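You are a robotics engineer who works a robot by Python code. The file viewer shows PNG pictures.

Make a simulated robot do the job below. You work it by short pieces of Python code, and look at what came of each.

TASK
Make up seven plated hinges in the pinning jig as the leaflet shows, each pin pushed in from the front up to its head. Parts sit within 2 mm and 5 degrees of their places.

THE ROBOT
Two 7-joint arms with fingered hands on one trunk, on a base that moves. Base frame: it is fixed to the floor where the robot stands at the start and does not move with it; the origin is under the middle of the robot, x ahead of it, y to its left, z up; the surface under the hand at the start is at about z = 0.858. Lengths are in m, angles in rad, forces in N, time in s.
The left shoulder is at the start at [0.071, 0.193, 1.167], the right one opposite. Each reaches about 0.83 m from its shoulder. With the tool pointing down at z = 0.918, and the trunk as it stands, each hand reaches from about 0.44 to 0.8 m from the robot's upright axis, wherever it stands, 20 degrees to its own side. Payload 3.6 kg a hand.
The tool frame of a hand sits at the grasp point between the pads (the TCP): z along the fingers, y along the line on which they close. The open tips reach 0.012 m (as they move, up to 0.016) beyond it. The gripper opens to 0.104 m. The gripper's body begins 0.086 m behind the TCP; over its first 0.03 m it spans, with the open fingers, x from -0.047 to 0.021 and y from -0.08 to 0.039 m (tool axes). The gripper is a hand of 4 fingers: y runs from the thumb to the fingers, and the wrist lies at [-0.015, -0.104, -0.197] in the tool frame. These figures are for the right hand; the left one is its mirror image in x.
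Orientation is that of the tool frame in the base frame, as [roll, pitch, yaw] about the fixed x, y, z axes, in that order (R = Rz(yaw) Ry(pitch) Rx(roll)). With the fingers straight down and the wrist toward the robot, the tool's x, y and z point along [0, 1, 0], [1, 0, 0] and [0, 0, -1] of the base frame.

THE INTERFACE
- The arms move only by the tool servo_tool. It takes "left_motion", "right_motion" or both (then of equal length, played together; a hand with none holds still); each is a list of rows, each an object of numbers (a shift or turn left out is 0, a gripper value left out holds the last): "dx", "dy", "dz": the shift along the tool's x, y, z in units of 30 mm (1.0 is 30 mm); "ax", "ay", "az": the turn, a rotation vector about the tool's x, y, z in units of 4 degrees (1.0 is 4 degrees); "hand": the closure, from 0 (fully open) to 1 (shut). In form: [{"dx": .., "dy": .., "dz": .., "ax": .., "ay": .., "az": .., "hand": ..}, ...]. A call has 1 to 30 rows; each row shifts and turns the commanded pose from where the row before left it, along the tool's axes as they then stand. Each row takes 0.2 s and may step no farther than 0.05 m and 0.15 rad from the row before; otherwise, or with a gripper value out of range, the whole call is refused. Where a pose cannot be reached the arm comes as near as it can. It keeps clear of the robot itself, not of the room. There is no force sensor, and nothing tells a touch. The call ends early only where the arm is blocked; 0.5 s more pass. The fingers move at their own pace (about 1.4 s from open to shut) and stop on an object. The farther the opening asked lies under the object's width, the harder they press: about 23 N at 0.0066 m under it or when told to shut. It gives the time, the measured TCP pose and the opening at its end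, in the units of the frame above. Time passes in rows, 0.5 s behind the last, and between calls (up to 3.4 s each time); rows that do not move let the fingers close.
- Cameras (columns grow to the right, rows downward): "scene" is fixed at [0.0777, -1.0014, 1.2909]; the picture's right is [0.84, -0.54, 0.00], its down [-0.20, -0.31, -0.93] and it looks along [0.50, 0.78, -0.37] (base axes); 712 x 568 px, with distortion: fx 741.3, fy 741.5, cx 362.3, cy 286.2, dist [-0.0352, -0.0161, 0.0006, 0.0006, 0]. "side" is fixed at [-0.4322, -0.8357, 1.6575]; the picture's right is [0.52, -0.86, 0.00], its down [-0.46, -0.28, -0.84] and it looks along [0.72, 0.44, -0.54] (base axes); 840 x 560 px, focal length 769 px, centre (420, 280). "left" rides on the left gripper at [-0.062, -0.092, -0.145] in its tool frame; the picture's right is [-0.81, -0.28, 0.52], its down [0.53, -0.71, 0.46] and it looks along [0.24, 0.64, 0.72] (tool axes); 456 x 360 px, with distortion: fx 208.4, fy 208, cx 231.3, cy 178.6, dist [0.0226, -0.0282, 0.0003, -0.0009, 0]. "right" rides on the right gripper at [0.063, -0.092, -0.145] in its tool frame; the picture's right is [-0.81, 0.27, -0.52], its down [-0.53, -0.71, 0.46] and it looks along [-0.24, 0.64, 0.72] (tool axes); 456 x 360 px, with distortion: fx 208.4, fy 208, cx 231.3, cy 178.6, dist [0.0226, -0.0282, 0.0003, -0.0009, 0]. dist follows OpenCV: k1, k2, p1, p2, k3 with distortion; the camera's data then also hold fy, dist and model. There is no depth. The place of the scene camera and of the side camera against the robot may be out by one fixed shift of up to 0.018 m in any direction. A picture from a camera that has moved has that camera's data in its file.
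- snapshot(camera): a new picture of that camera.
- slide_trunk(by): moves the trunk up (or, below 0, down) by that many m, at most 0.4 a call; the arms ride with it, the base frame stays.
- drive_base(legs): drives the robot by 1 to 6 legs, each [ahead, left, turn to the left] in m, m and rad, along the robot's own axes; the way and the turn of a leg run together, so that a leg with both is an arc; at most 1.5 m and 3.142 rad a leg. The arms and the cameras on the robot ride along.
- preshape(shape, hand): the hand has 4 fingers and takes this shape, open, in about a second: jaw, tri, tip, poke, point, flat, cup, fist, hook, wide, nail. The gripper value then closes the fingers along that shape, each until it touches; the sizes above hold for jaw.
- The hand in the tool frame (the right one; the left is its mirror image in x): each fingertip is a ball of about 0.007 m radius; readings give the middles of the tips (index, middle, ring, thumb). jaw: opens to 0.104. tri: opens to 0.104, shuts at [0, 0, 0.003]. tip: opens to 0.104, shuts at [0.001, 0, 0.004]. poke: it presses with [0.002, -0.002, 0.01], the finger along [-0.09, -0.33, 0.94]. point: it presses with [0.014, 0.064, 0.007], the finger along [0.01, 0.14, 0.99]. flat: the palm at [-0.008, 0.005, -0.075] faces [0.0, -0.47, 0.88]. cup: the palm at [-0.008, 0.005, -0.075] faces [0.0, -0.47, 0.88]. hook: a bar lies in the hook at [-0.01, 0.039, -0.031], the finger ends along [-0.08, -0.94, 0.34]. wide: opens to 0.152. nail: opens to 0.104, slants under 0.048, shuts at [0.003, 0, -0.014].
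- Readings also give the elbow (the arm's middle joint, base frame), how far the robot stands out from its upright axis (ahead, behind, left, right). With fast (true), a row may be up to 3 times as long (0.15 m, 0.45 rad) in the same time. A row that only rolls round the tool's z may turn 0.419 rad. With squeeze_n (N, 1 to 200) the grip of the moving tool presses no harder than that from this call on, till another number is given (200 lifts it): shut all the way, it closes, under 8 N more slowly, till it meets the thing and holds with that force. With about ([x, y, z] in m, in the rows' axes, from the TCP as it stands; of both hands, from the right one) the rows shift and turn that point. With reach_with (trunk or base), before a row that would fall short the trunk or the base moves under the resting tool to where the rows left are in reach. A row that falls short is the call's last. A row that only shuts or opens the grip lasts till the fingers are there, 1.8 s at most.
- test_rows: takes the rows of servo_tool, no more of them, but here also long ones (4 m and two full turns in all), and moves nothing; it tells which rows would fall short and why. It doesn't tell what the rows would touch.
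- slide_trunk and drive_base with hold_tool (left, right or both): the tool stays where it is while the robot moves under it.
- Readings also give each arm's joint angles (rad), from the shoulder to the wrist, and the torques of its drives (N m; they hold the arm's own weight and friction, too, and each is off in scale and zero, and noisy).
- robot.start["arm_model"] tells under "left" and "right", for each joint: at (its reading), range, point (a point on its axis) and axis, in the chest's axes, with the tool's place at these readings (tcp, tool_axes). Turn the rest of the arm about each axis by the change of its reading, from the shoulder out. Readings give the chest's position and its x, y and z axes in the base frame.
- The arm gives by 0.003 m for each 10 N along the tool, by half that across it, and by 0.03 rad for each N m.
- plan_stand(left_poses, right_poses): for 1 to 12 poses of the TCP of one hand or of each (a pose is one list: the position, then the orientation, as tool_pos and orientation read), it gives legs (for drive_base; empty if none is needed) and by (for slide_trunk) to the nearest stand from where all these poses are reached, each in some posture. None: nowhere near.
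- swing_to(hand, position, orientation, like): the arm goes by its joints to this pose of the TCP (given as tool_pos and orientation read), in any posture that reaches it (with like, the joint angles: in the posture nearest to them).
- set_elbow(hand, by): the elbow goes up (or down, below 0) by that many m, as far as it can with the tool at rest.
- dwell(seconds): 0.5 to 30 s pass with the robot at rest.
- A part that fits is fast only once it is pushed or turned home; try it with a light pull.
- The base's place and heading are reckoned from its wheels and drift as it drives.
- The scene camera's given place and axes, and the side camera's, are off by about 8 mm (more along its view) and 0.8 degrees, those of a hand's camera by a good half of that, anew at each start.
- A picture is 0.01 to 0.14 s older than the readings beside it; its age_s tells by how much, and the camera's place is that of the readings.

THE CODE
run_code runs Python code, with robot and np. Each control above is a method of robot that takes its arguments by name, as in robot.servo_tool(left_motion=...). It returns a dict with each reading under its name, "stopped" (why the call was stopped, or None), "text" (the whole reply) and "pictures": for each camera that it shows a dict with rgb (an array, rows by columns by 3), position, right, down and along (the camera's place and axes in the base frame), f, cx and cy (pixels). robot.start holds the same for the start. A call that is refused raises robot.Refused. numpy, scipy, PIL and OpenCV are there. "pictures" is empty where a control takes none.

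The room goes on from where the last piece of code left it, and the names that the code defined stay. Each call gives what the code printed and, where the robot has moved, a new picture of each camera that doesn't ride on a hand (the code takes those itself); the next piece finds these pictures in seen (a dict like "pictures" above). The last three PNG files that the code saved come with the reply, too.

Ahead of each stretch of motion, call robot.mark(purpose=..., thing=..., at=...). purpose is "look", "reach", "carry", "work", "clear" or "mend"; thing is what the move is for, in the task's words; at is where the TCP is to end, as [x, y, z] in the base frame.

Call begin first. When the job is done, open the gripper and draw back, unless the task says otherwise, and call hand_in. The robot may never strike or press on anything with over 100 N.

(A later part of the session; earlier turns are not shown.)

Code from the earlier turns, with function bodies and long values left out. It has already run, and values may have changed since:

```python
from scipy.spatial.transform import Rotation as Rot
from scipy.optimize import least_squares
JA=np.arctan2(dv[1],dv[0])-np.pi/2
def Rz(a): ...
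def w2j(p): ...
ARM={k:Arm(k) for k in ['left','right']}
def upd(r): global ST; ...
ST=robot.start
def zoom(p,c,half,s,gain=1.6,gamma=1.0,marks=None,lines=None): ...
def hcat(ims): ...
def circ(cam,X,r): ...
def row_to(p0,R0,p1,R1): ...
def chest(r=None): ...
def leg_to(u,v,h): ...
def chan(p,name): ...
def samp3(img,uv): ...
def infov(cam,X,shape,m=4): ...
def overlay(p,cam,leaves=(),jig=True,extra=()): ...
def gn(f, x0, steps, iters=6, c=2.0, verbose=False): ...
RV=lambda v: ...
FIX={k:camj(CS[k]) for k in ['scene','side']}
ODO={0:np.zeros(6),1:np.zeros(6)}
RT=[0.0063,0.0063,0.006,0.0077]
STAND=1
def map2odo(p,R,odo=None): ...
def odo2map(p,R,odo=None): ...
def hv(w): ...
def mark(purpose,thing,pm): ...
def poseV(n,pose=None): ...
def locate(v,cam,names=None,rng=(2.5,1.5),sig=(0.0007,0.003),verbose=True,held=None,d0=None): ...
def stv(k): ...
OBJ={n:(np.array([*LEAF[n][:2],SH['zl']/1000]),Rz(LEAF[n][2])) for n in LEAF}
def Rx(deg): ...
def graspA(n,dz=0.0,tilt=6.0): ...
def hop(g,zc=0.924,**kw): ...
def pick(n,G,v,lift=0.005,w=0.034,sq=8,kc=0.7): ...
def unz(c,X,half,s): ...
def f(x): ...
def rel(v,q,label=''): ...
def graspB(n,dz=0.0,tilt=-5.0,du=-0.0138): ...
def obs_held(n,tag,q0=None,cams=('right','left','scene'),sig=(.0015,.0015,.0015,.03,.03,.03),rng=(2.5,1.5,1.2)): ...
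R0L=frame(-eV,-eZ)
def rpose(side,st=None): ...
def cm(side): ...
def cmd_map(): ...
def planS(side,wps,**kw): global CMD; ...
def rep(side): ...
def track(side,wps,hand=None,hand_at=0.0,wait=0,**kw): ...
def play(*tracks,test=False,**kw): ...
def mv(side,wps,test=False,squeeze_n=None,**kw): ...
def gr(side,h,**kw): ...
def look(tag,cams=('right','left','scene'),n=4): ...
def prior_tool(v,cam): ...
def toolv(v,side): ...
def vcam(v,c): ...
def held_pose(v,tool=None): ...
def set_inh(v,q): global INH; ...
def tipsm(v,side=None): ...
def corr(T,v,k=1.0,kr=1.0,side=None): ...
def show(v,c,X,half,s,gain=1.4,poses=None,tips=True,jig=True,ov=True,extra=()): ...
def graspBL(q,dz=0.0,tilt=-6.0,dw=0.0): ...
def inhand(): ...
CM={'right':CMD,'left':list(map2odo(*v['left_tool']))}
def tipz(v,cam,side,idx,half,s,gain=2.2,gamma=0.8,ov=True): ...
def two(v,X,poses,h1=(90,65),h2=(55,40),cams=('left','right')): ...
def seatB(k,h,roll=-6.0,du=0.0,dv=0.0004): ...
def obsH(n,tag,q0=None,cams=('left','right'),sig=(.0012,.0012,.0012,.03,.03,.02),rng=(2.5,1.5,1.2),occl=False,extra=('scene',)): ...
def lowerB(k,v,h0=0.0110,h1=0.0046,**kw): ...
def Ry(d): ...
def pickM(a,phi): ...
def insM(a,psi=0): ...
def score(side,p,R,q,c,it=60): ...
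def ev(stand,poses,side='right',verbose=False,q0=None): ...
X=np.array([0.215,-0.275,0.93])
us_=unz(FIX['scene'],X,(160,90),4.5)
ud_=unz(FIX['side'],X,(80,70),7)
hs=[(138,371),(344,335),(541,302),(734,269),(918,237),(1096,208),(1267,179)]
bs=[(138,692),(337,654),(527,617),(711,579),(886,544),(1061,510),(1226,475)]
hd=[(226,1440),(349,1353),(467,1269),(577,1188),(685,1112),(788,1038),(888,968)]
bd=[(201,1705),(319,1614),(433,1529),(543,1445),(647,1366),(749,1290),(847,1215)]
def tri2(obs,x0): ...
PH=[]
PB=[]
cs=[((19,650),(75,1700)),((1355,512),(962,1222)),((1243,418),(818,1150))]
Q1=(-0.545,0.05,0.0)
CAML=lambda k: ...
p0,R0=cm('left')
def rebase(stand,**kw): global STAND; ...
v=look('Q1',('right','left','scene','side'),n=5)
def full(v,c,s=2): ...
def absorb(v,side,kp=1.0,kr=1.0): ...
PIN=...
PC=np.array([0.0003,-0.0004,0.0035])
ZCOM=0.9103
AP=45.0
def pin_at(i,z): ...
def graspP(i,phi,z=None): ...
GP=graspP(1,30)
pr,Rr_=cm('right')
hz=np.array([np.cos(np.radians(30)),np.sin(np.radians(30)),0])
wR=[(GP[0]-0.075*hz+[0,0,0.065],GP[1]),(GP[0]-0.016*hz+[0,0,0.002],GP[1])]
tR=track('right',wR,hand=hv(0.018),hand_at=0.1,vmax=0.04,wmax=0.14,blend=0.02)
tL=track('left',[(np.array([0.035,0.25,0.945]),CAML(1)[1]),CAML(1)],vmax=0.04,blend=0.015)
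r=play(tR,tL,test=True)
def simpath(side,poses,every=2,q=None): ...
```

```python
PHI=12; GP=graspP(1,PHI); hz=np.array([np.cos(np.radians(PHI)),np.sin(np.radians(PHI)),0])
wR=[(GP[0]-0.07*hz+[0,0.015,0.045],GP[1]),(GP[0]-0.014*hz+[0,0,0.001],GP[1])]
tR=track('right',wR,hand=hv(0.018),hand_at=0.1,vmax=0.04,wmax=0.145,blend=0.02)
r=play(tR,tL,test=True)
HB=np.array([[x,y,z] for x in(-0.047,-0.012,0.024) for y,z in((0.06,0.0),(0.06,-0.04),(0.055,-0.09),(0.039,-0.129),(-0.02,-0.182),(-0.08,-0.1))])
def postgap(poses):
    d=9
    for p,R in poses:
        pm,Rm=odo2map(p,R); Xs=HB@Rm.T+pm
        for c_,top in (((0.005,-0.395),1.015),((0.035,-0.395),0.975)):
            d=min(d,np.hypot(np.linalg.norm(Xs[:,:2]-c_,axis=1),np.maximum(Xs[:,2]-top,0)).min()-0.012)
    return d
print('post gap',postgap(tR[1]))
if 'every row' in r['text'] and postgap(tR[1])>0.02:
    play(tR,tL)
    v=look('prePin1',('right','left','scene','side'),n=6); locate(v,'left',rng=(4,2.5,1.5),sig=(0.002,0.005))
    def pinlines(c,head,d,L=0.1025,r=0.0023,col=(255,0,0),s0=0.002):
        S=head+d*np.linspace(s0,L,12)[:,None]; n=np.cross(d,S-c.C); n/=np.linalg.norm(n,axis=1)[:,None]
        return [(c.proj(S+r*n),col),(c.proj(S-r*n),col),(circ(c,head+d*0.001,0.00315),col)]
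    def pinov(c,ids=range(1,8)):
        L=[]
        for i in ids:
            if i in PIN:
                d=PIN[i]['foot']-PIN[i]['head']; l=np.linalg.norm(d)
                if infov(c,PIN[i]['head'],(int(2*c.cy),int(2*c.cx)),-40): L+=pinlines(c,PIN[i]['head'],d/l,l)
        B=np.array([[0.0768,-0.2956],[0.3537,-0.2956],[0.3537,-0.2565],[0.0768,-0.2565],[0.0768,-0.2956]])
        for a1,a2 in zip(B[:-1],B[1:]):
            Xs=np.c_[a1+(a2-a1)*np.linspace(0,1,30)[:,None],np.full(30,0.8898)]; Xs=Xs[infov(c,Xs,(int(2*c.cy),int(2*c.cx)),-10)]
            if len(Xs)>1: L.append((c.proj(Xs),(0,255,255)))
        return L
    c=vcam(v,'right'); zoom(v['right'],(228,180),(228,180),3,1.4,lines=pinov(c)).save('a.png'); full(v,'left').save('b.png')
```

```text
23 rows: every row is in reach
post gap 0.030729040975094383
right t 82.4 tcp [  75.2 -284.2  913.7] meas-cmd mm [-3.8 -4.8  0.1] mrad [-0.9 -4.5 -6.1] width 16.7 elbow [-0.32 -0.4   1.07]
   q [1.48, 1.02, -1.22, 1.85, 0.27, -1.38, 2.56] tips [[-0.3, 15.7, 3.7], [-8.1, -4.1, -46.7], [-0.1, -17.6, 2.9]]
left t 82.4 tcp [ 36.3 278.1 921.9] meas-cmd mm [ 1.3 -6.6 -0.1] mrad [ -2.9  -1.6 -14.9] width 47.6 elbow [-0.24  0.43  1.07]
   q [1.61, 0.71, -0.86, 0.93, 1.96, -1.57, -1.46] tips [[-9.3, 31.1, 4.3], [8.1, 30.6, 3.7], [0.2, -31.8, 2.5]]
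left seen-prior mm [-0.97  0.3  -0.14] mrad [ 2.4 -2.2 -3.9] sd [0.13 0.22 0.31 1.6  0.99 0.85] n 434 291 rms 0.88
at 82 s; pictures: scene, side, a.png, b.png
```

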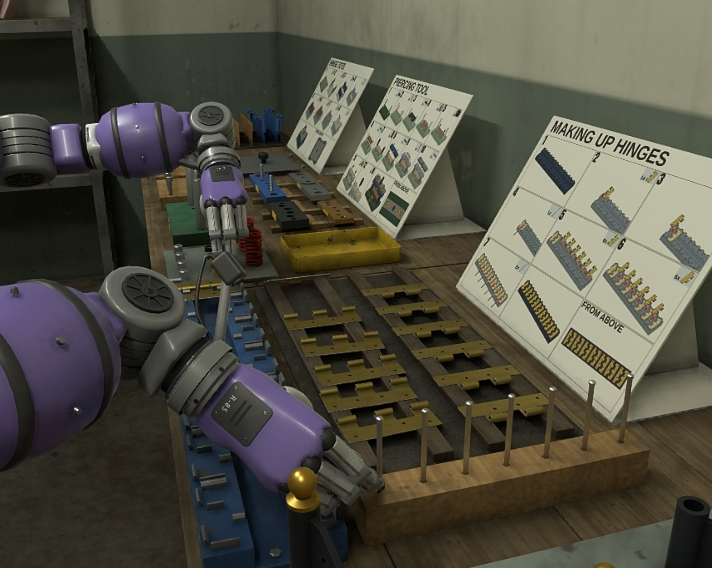

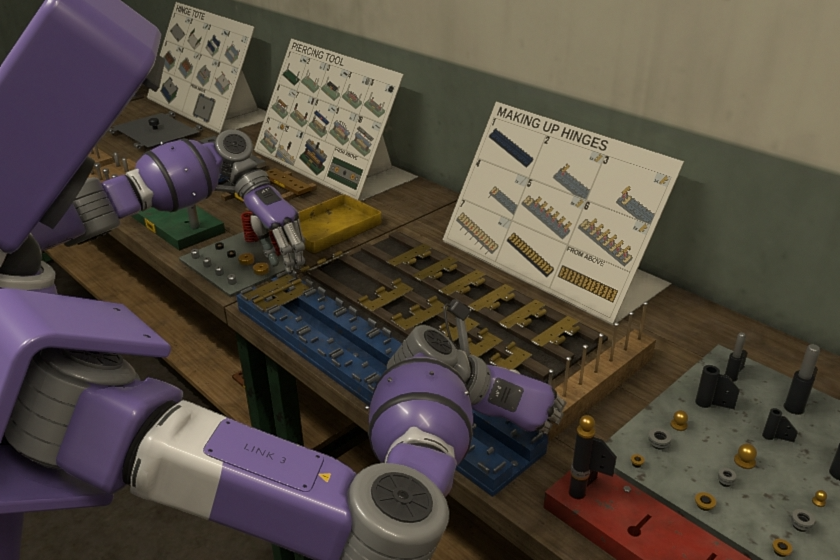

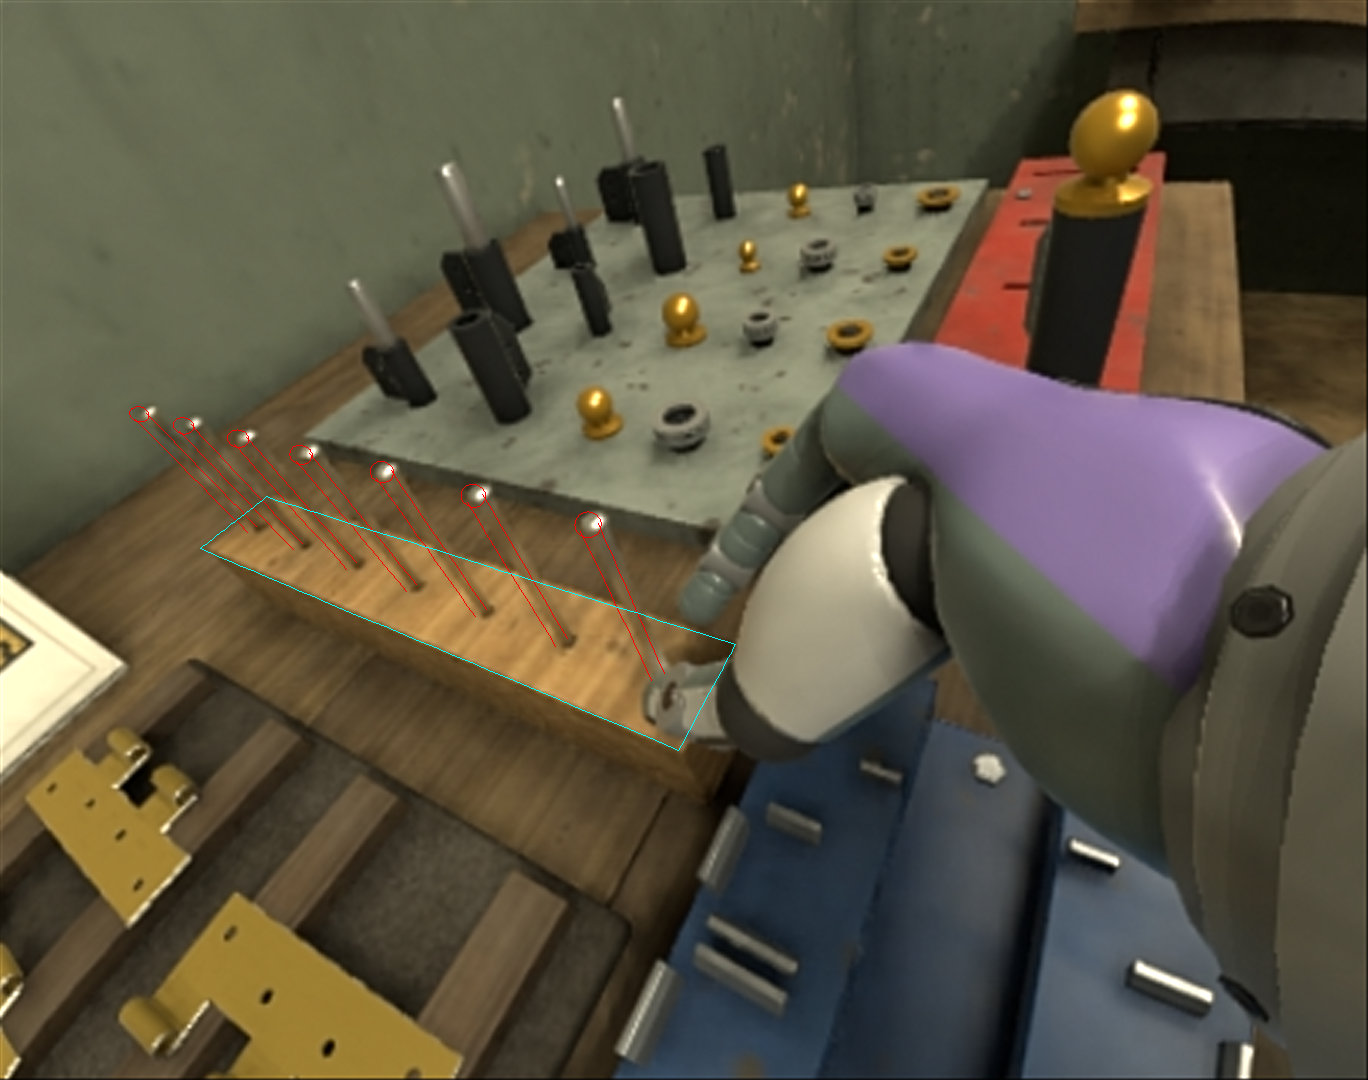

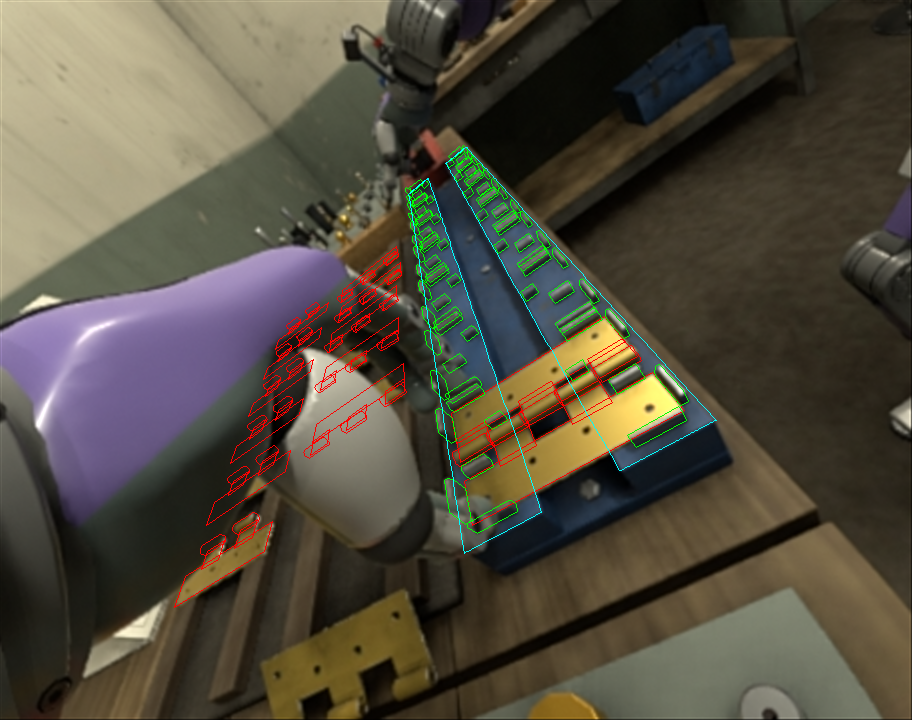

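```python
locate(v,'right',rng=(5,3,1.5),sig=(0.002,0.005)); HS='right'
c=vcam(v,'right'); Xp=pin_at(1,0.925)
hcat([zoom(v['right'],c.proj(Xp),(36,44),10,1.8,lines=L) for L in (pinov(c,[1,2])+[(circ(c,np.array(tipsm(v)[i])/1000,RT[j]),(255,0,255)) for i,j in((0,0),(2,3))],[])]).save('a.png')
c2=FIX['scene']; hcat([zoom(v['scene'],c2.proj(Xp),(36,50),9,1.8,lines=L) for L in (pinov(c2,[1,2])+[(circ(c2,np.array(tipsm(v)[i])/1000,RT[j]),(255,0,255)) for i,j in((0,0),(2,3))],[])]).save('b.png')
zoom(v['right'],(228,180),(228,180),3,1.4,lines=pinov(c)+overlay(v['right'],c,[(n[0],poseV(n)) for n in ('A7','B7','B6')])).save('c.png'); print(tipsm(v))
```

```text
right seen-prior mm [1.82 0.59 0.29] mrad [ 4.2 -3.1  9.4] sd [0.12 0.16 0.47 3.57 1.76 0.66] n 183 226 rms 0.88
[[86.6, -293.6, 911.0], [42.0, -283.3, 941.0], [78.9, -261.2, 911.8]]
at 82 s; pictures: a.png, b.png, c.png
```

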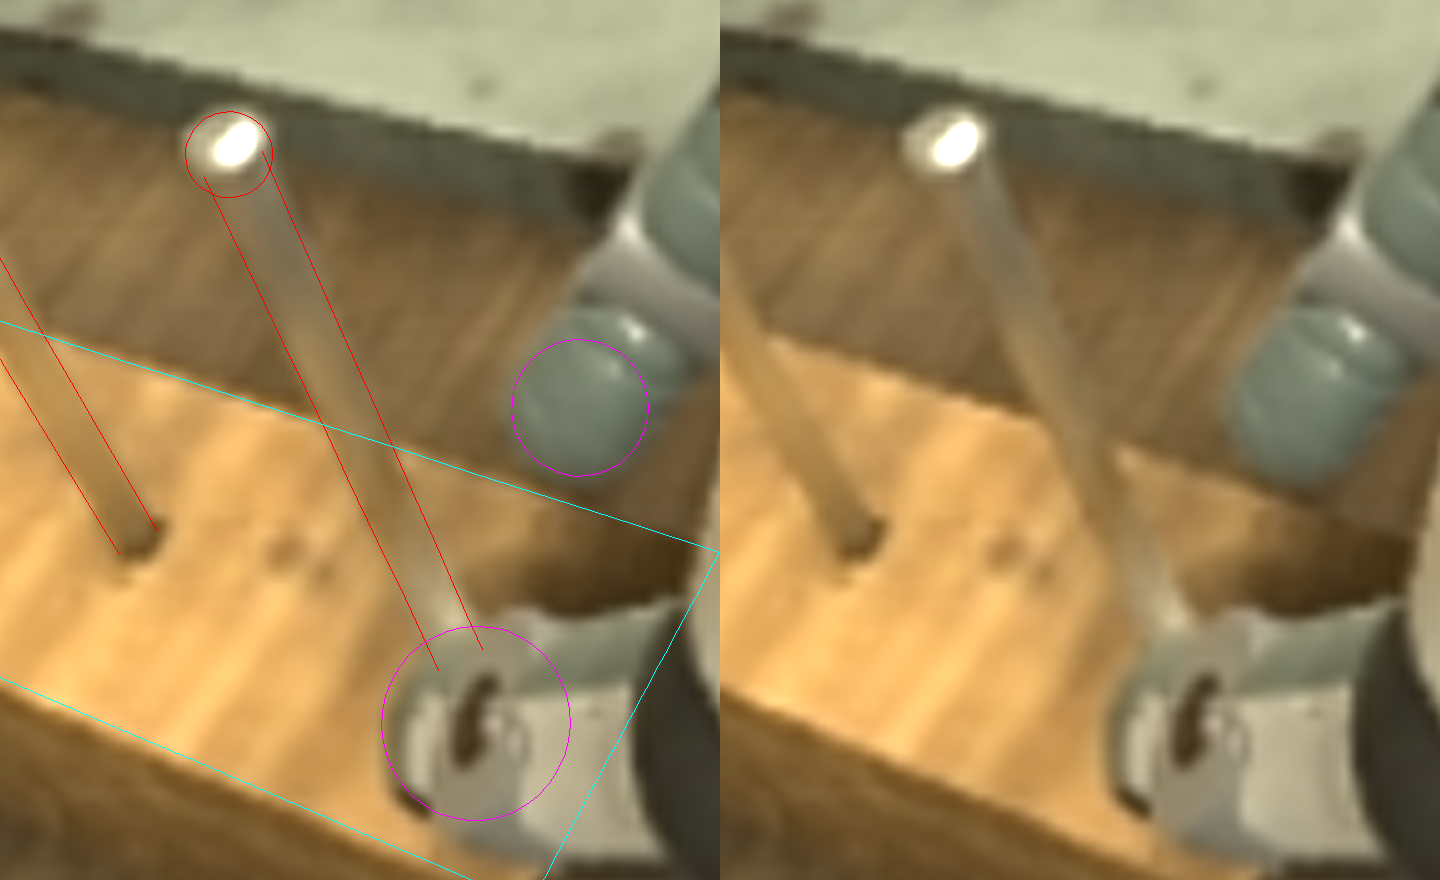

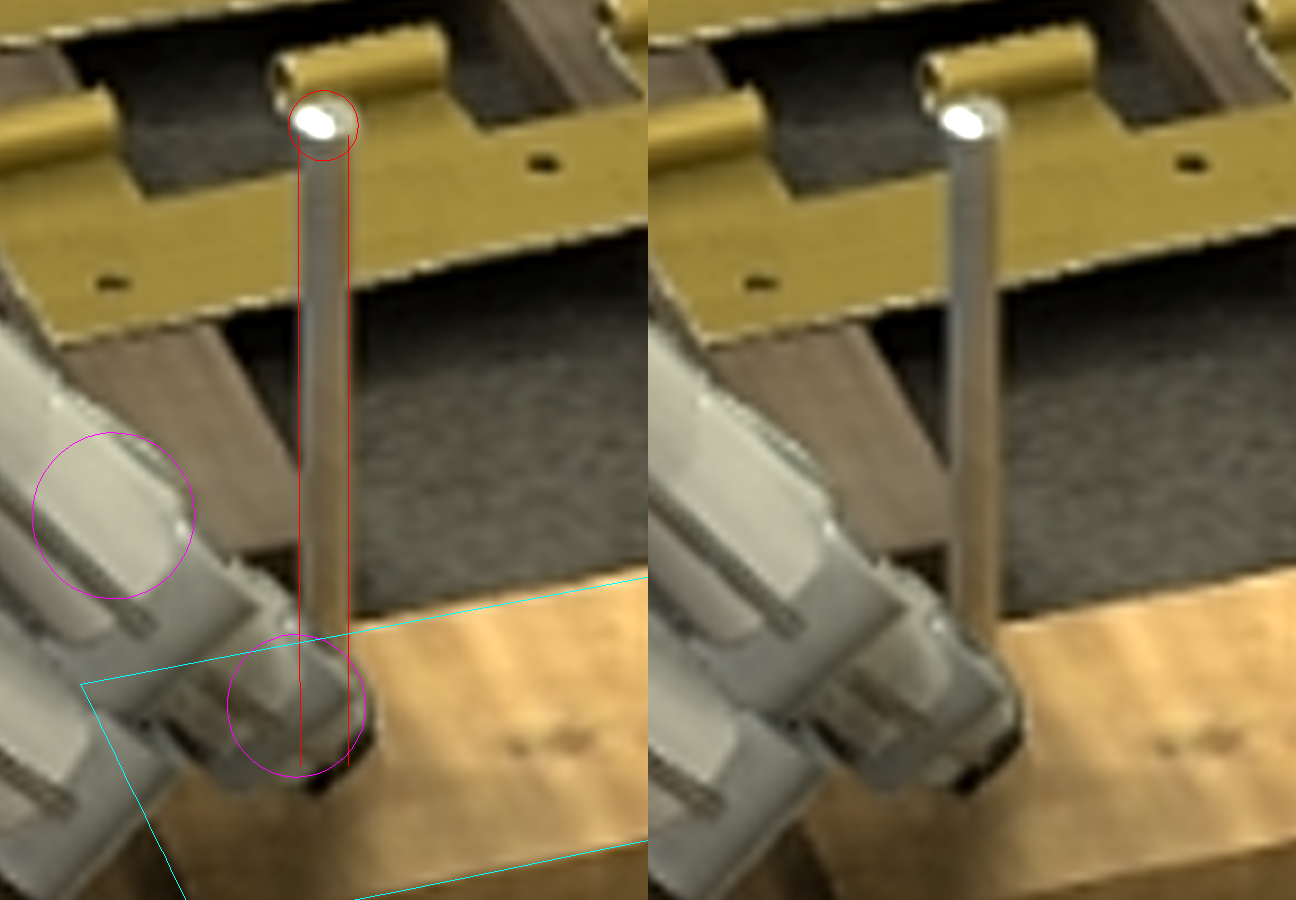

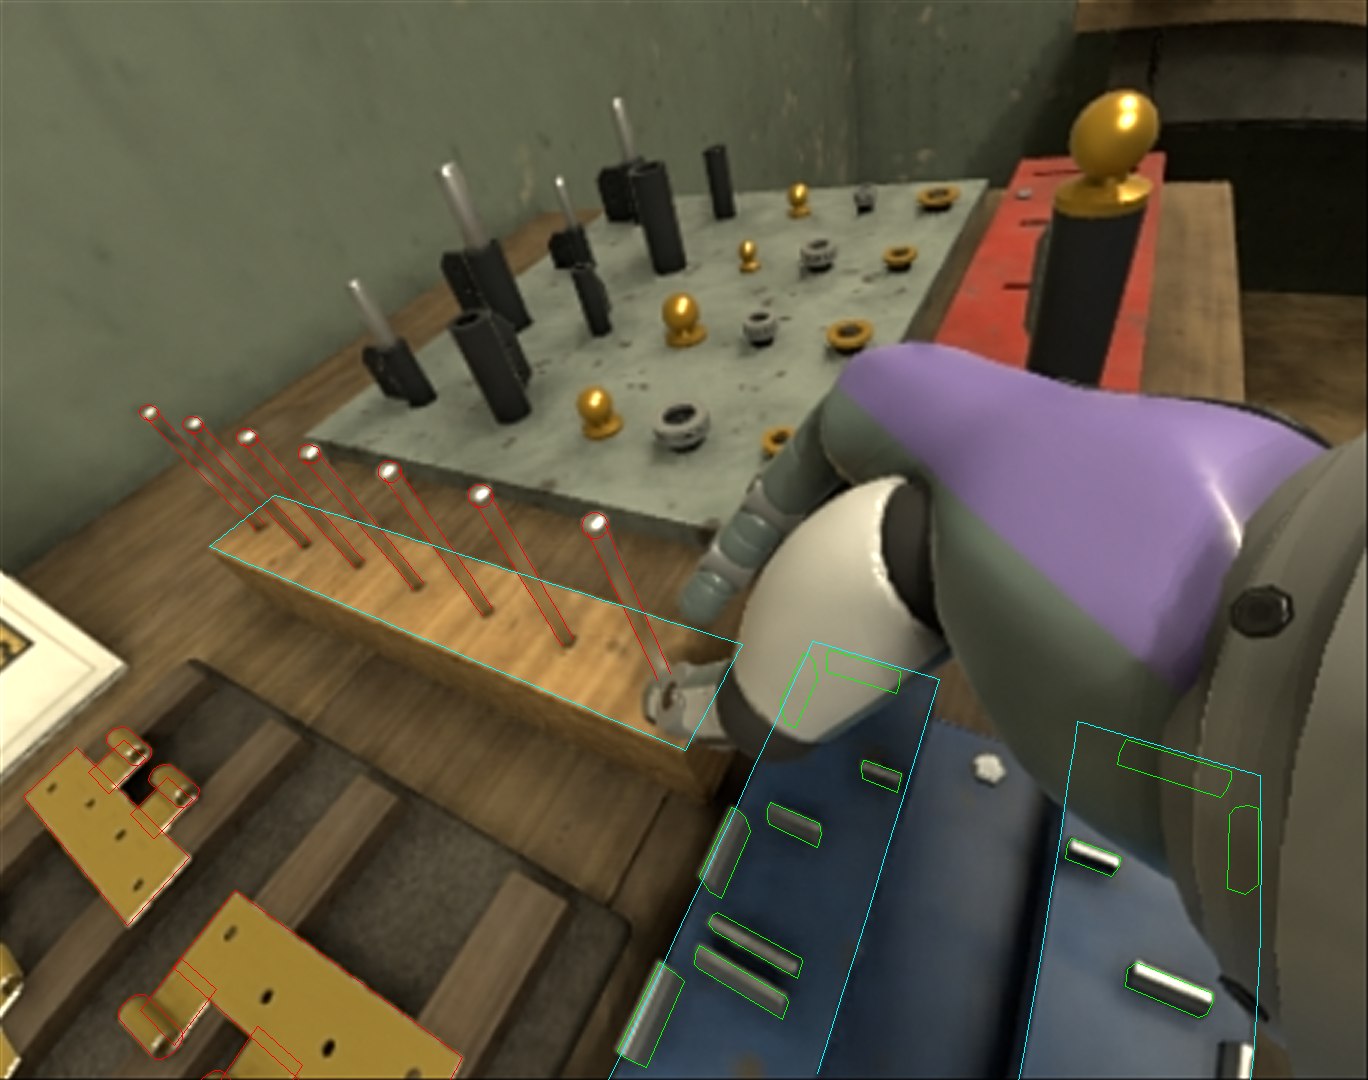

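```python
PC=np.array([0.0003,-0.0004,0.00365]); ZCOM=0.9106
for i in PIN: PIN[i]['head'][2]=0.9611
absorb(v,'left',0.7,0.5)
GP=graspP(1,PHI); g=corr(GP,v,1.0,0.0); mark('reach','hinge pin',GP[0])
mv('right',[g],vmax=0.008)
v=look('atPin1',('right','scene'),n=5); locate(v,'right',rng=(4,2,1.5),sig=(0.002,0.006))
def pin_in_tool(v,i):
    p,R=toolv(v,'right'); Xq=R.T@(pin_at(i,(p+R@PC)[2])-p)-PC; a_=np.radians(AP)
    print('pin rel. pinch: roll-out %.2f  y %.2f  pinch z %.1f'%(1000*(Xq[0]*np.sin(a_)+Xq[2]*np.cos(a_)),1000*Xq[1],1000*(p+R@PC)[2])); return Xq
pin_in_tool(v,1)
```

```text
right t 83.2 tcp [  86.1 -282.   914.1] meas-cmd mm [-4.7 -4.9  1.4] mrad [-0.1 -1.3 -4.7] width 16.7 elbow [-0.31 -0.39  1.07]
   q [1.48, 0.99, -1.21, 1.8, 0.27, -1.37, 2.54] tips [[-0.3, 15.7, 3.7], [-8.1, -4.1, -46.7], [-0.1, -17.6, 2.9]]
right seen-prior mm [1.21 0.79 0.37] mrad [ 1.  -4.6 10. ] sd [0.14 0.21 0.52 4.85 2.62 0.83] n 106 89 rms 0.88
pin rel. pinch: roll-out 0.54  y 0.36  pinch z 910.7
at 83 s; pictures: scene, side
```

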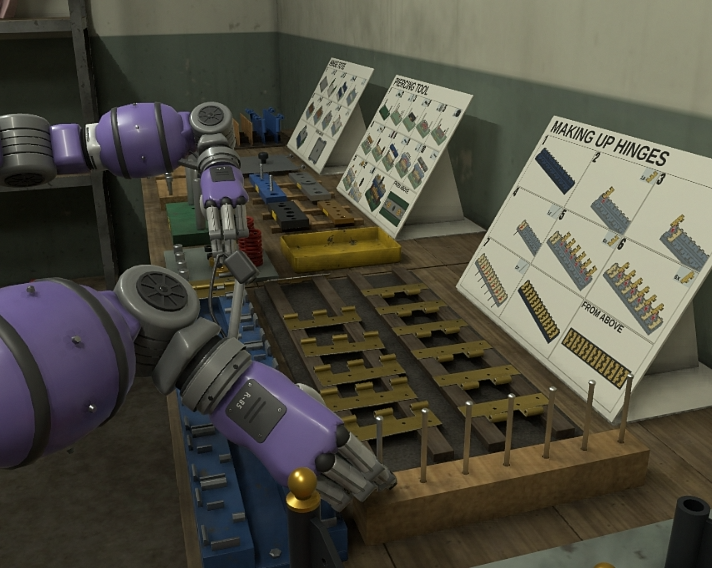

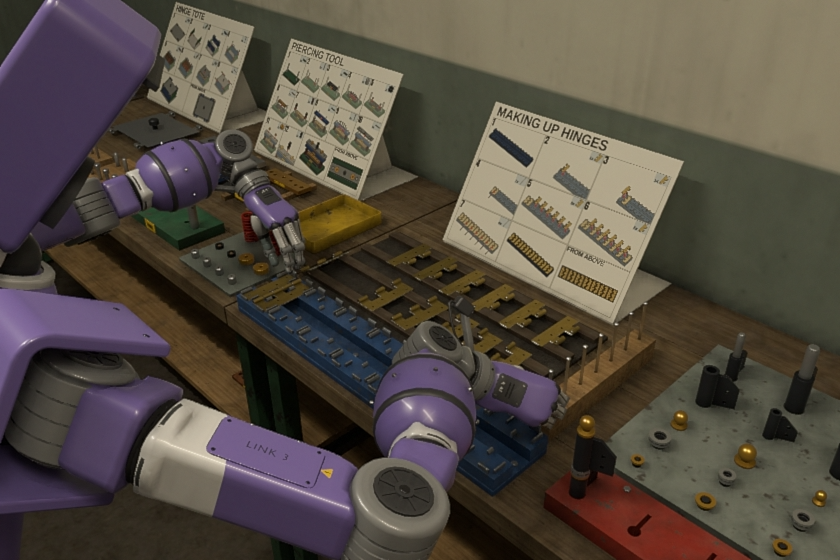

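```python
def gr_at(side,T,h,**kw):
    pw=map2odo(*T); row=row_to(CM[side][0],CM[side][1],*pw)
    r=upd(robot.servo_tool(**{side+'_motion':[row,{'hand':float(h)}]},**kw)); CM[side][0],CM[side][1]=pw; rep(side); return r
gr_at('right',corr(GP,v,1.0,0.0),hv(0.002),squeeze_n=4)
v=look('gripPin1',('right','scene'),n=6); locate(v,'right',rng=(4,2,1.5),sig=(0.002,0.006)); pin_in_tool(v,1)
def tipc(v,c,side='right'): return [(circ(c,np.array(tipsm(v,side)[i])/1000,RT[j]),(255,0,255)) for i,j in((0,0),(2,3))]
def pinview(v,i,Xp,name='a.png',cam='right',half=(36,44),s=10,gain=1.8,extra=None):
    c=vcam(v,cam); im=hcat([zoom(v[cam],c.proj(Xp),half,s,gain,lines=L) for L in ((pinov(c,[i]) if extra is None else extra(c))+tipc(v,c),[])]); im.save(name)
pinview(v,1,pin_at(1,0.925)); pinview(v,1,pin_at(1,0.925),'b.png','scene',(36,50),9)
```

```text
right t 84.5 tcp [  87.1 -282.2  913.4] meas-cmd mm [-4.3 -5.   0.8] mrad [-0.1 -1.3 -4.7] width 0.0 elbow [-0.31 -0.39  1.07]
   q [1.48, 0.99, -1.21, 1.8, 0.27, -1.37, 2.54] tips [[0.6, 6.3, 5.0], [-7.8, -4.5, -48.5], [-0.1, -10.9, 3.0]]
right seen-prior mm [1.48 0.68 0.68] mrad [ 0.7 -5.5  9.4] sd [0.14 0.19 0.48 4.81 2.57 0.78] n 144 89 rms 0.91
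pin rel. pinch: roll-out -0.25  y -0.14  pinch z 910.9
at 84 s; pictures: scene, side, a.png, b.png
```

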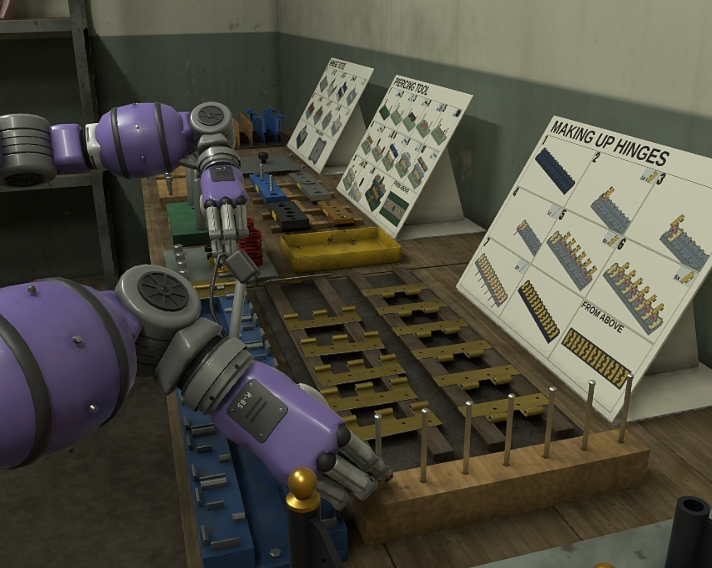

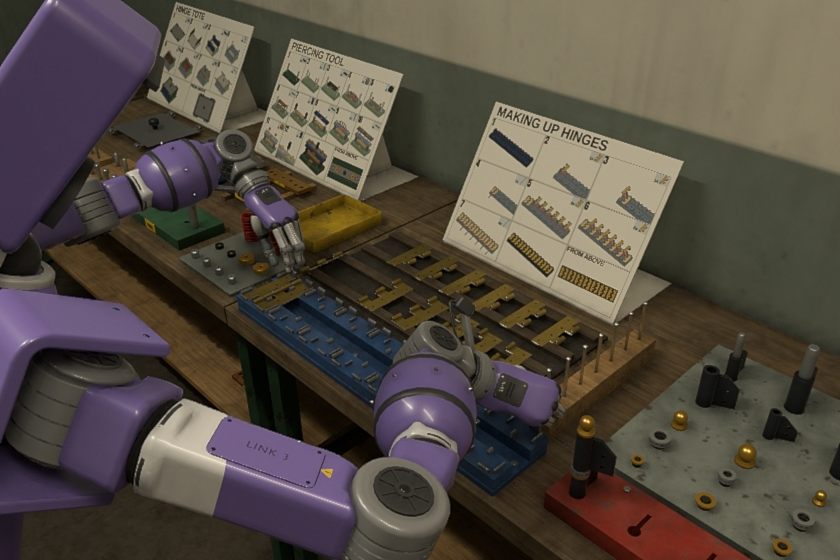

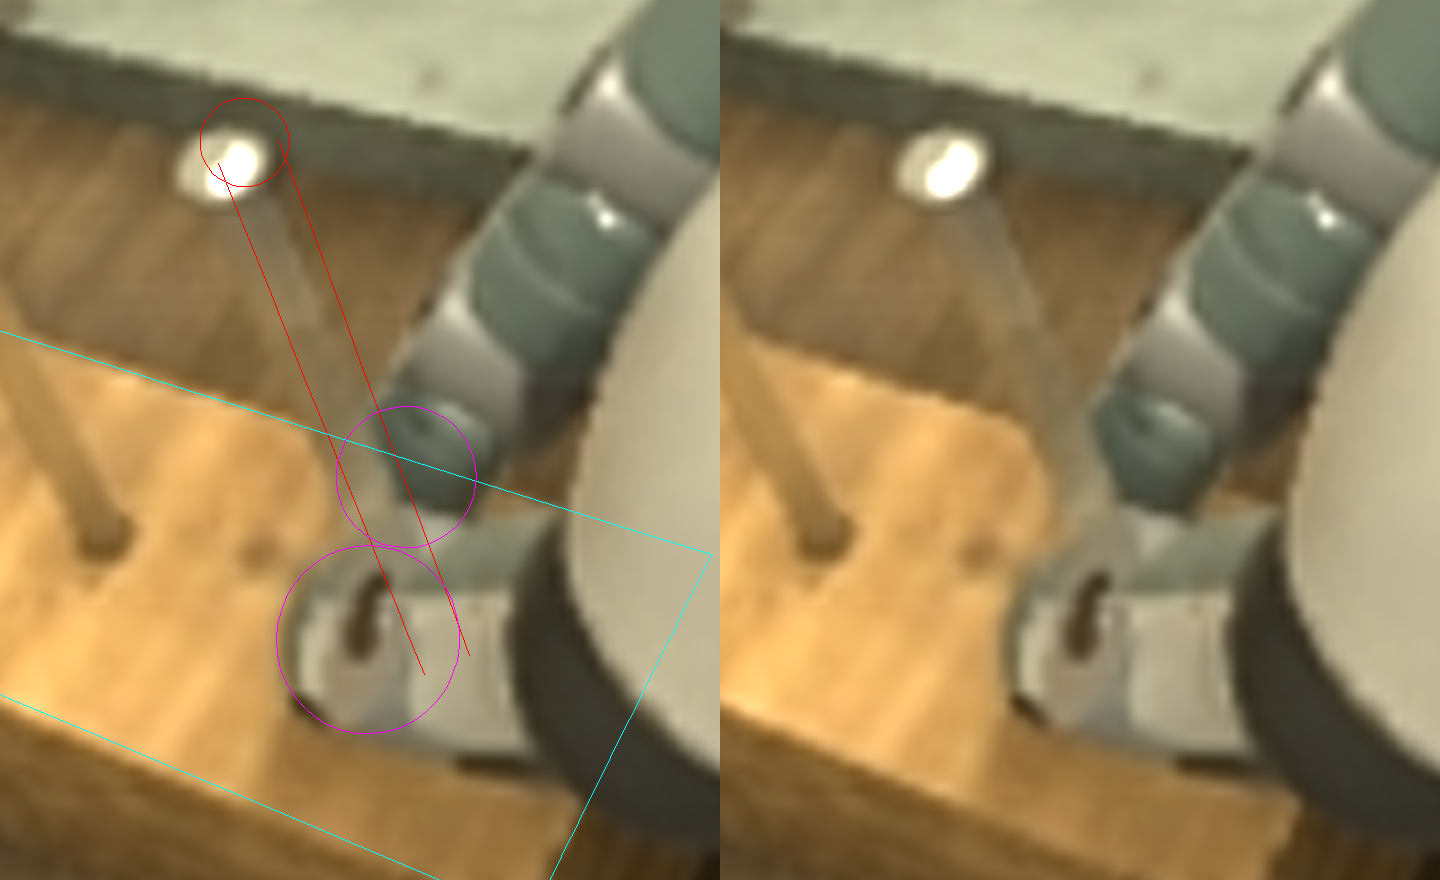

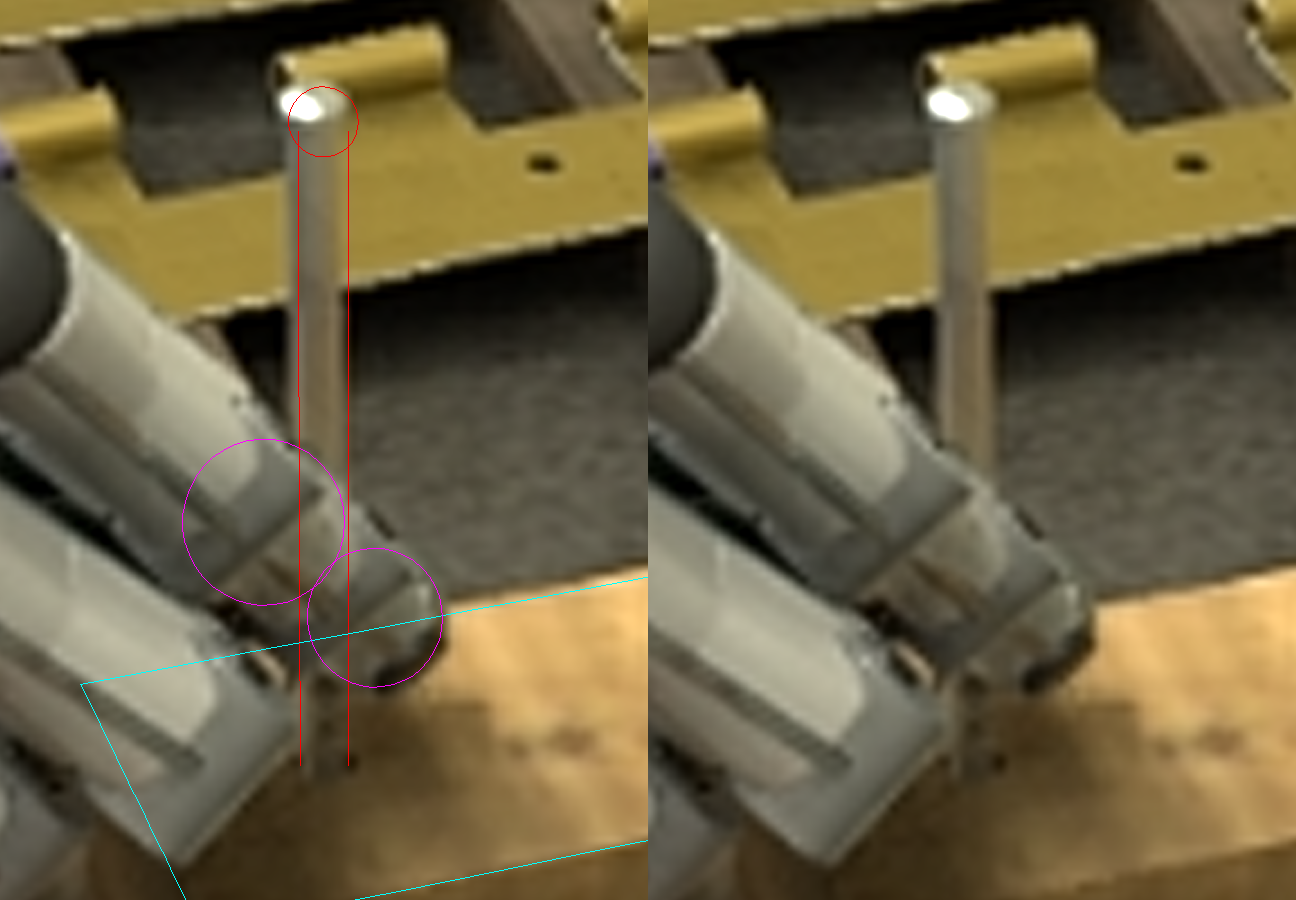

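```python
src4='''
PL=0.1030; PR=0.0024; HR=0.0032
def basis(d):
    a=np.cross(d,[0.3,0.5,0.81]); a/=np.linalg.norm(a); return a,np.cross(d,a)
def prof_pin(pic,c,head,d,s0,s1,ts):
    S=head+d*np.linspace(s0,s1,10)[:,None]; n=np.cross(d,S-c.C); n/=np.linalg.norm(n,axis=1)[:,None]
    Xs=S[:,None,:]+ts[None,:,None]*n[:,None,:]; uv=c.proj(Xs.reshape(-1,3)).reshape(10,len(ts),2)
    a=pic['flt']; P=np.stack([samp3(a[...,i],uv) for i in range(3)],-1)
    return P,S.mean(0),n.mean(0)
def obs_pin(pic,c,head,d,ranges,rng=1.5,thr=5.0):
    out=[]
    for a,b in ranges:
        px=np.linalg.norm(c.proj(head+d*b)-c.proj(head+d*a)); m=max(1,int(round(px/5)))
        for k in range(m):
            s0,s1=a+(b-a)*k/m,a+(b-a)*(k+1)/m; Xm=head+d*(s0+s1)/2
            if not infov(c,Xm,pic['rgb'].shape,6): continue
            n=np.cross(d,Xm-c.C); n/=np.linalg.norm(n); sc=1e-3/np.linalg.norm(c.proj(Xm+n*1e-3)-c.proj(Xm))
            h=sc/8; w=int(round(PR/h)); r=int(round(rng*8)); ts=np.arange(-w-r-5,w+r+6)*h
            P,Xm,n=prof_pin(pic,c,head,d,s0,s1,ts); D=P[:,8:]-P[:,:-8]; lum=D.mean(-1,keepdims=True); D=lum+2.0*(D-lum)
            g=np.sqrt((D**2).sum(-1)/3).mean(0)*0.5+0.5*np.sqrt((D.mean(0)**2).sum(-1)/3)
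            i0=(len(g)-1)//2; cs=np.arange(-r,r+1); gl,gr_=g[i0+cs-w],g[i0+cs+w]
            scv=(np.sqrt(gl)+np.sqrt(gr_))*np.exp(-(cs/r)**2*0.12); j=int(np.argmax(scv))
            if j in(0,len(cs)-1) or max(gl[j],gr_[j])<thr: continue
            q=min(1.0,np.sqrt(gl[j]*gr_[j])/14)
            out.append(((s0+s1)/2,c.proj(Xm+n*cs[j]*h),q/0.3))
    return out
def pinres(O,c,head,d):
    if not O: return np.zeros(0)
    s=np.array([o[0] for o in O]); m=np.array([o[1] for o in O]); w=np.array([o[2] for o in O])
    a=c.proj(head+d*s[:,None]); e=c.proj(head+d*(s[:,None]+1e-3))-a; e/=np.linalg.norm(e,axis=1)[:,None]
    return (e[:,0]*(m-a)[:,1]-e[:,1]*(m-a)[:,0])*w
def obs_head(pic,c,head,d,rng=2.0):
    a,b=basis(d); t=np.arange(32)*np.pi/16; ring=np.cos(t)[:,None]*a+np.sin(t)[:,None]*b; Xc=head+d*0.0008
    if not infov(c,Xc,pic['rgb'].shape,8): return None
    uv=c.proj(Xc+HR*ring); c0=c.proj(Xc); e=np.roll(uv,-1,0)-np.roll(uv,1,0); n=np.c_[e[:,1],-e[:,0]]; n/=np.linalg.norm(n,axis=1)[:,None]; n*=np.sign(np.sum(n*(uv-c0),1))[:,None]
    g=np.log(chan(pic,'I')+25); sh=np.array([[x,y] for x in np.arange(-rng,rng+.01,.125) for y in np.arange(-rng,rng+.01,.125)])
    Q=uv[None]+sh[:,None,:]; G=samp3(g,Q-0.6*n)-samp3(g,Q+0.6*n); sc=np.tanh(G/0.35).mean(1); j=np.argmax(sc)
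    return (c0+sh[j],sc[j]) if sc[j]>0.25 and np.abs(sh[j]).max()<rng-0.01 else None
def fit_pin(v,head,d,spec,heads=(),pts=(),sig=(0.001,0.03,0.001),rng=(2.5,1.5,1.0),piv=0.0505,verbose=True):
    a,b=basis(d); P0=head+d*piv; x=np.zeros(5)
    def mk(x):
        dd=d+x[2]*a+x[3]*b; dd/=np.linalg.norm(dd); return P0+x[0]*a+x[1]*b+(x[4]-piv)*dd,dd
    for rg in rng:
        h,dd=mk(x); O={c:obs_pin(v[c],vcam(v,c),h,dd,r,rg) for c,r in spec.items()}; Hd={c:obs_head(v[c],vcam(v,c),h,dd,rg+0.75) for c in heads}
        def f(x):
            h,dd=mk(x); r=[pinres(O[c],vcam(v,c),h,dd) for c in O]+[(vcam(v,c).proj(h+dd*0.0008)-m[0])/0.2 for c,m in Hd.items() if m]+[(vcam(v,c).proj(h+dd*s)-m)/0.25 for c,s,m in pts]
            return np.concatenate(r),1.5*x/np.array([sig[0],sig[0],sig[1],sig[1],sig[2]])
        x,cov=gn(f,x,np.array([1e-4,1e-4,1e-3,1e-3,1e-4]))
    h,dd=mk(x); v['pin']=(h,dd); v['pinobs']=(O,Hd)
    if verbose: print('pin head',np.round(h*1000,2),'tip',np.round((h+PL*dd)*1000,2),'dir',np.round(dd,4),'sd',np.round(1.5*np.sqrt(np.diag(cov))*[1000,1000,57,57,1000],2),{c:len(o) for c,o in O.items()},{c:m and round(m[1],2) for c,m in Hd.items()},'rms %.2f'%np.sqrt(np.mean(np.minimum(f(x)[0]**2,9))))
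    return h,dd
def pin_inhand(v,hd=None,verbose=True):
    h,d=hd or v['pin']; p,R=toolv(v,'right'); ht,dt=R.T@(h-p),R.T@d; s=(PC-ht)@dt; e=ht+s*dt-PC; a_=np.radians(AP)
    if verbose: print('  t %.1f in hand: s %.2f roll-out %.2f y %.2f | a %.2f yaw %.2f'%(v['st']['time_s'],s*1000,1000*(e[0]*np.sin(a_)+e[2]*np.cos(a_)),e[1]*1000,np.degrees(np.arctan2(dt[2],-dt[0])),np.degrees(np.arcsin(dt[1]))))
    return ht,dt
def pinshow(v,cam,X,half,s,gain=1.7,hd=None,L=None,extra=(),both=True):
    c=vcam(v,cam); h,d=hd or v['pin']; Ls=pinlines(c,h,d,L or PL,PR)+(tipc(v,c) if cam!='left' else [])+list(extra); O,Hd=v.get('pinobs',({},{}))
    mk=[o[1] for o in O.get(cam,[])]+([Hd[cam][0]] if Hd.get(cam) else [])
    a=zoom(v[cam],c.proj(np.array(X,float)),half,s,gain,lines=Ls,marks=mk)
    return hcat([a,zoom(v[cam],c.proj(np.array(X,float)),half,s,gain)]) if both else a
'''
open('lib4.py','w').write(src4); exec(src4)
Xp=pin_at(1,0.925); h0,_=tri2([(vcam(v,'right'),unz(vcam(v,'right'),Xp,(36,44),10)(222,166)),(FIX['scene'],unz(FIX['scene'],Xp,(36,50),9)(314,101))],Xp); print(h0,_)
d0=PIN[1]['foot']+[0,0.0006,0]-h0; d0/=np.linalg.norm(d0)
hd=fit_pin(v,h0-d0*0.0008,d0,{'right':[(0.006,0.042)],'scene':[(0.004,0.034)]},heads=('right','scene'),sig=(0.0006,0.01,0.001),rng=(1.5,1.0)); pin_inhand(v)
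pinshow(v,'right',Xp,(36,44),10).save('a.png'); pinshow(v,'scene',Xp,(36,50),9).save('b.png'); vg=v
```

```text
[ 0.09511208 -0.27227115  0.9605747 ] 0.049381014197223294
pin head [  95.01 -272.2   961.57] tip [  95.31 -276.13  858.65] dir [ 0.0029 -0.0382 -0.9993] sd [0.28 0.28 0.39 0.37 0.22] {'right': 5, 'scene': 6} {'right': np.float32(0.86), 'scene': np.float32(0.84)} rms 0.45
  t 84.5 in hand: s 50.74 roll-out -0.03 y -1.49 | a 44.37 yaw 2.15
at 84 s; pictures: a.png, b.png
```

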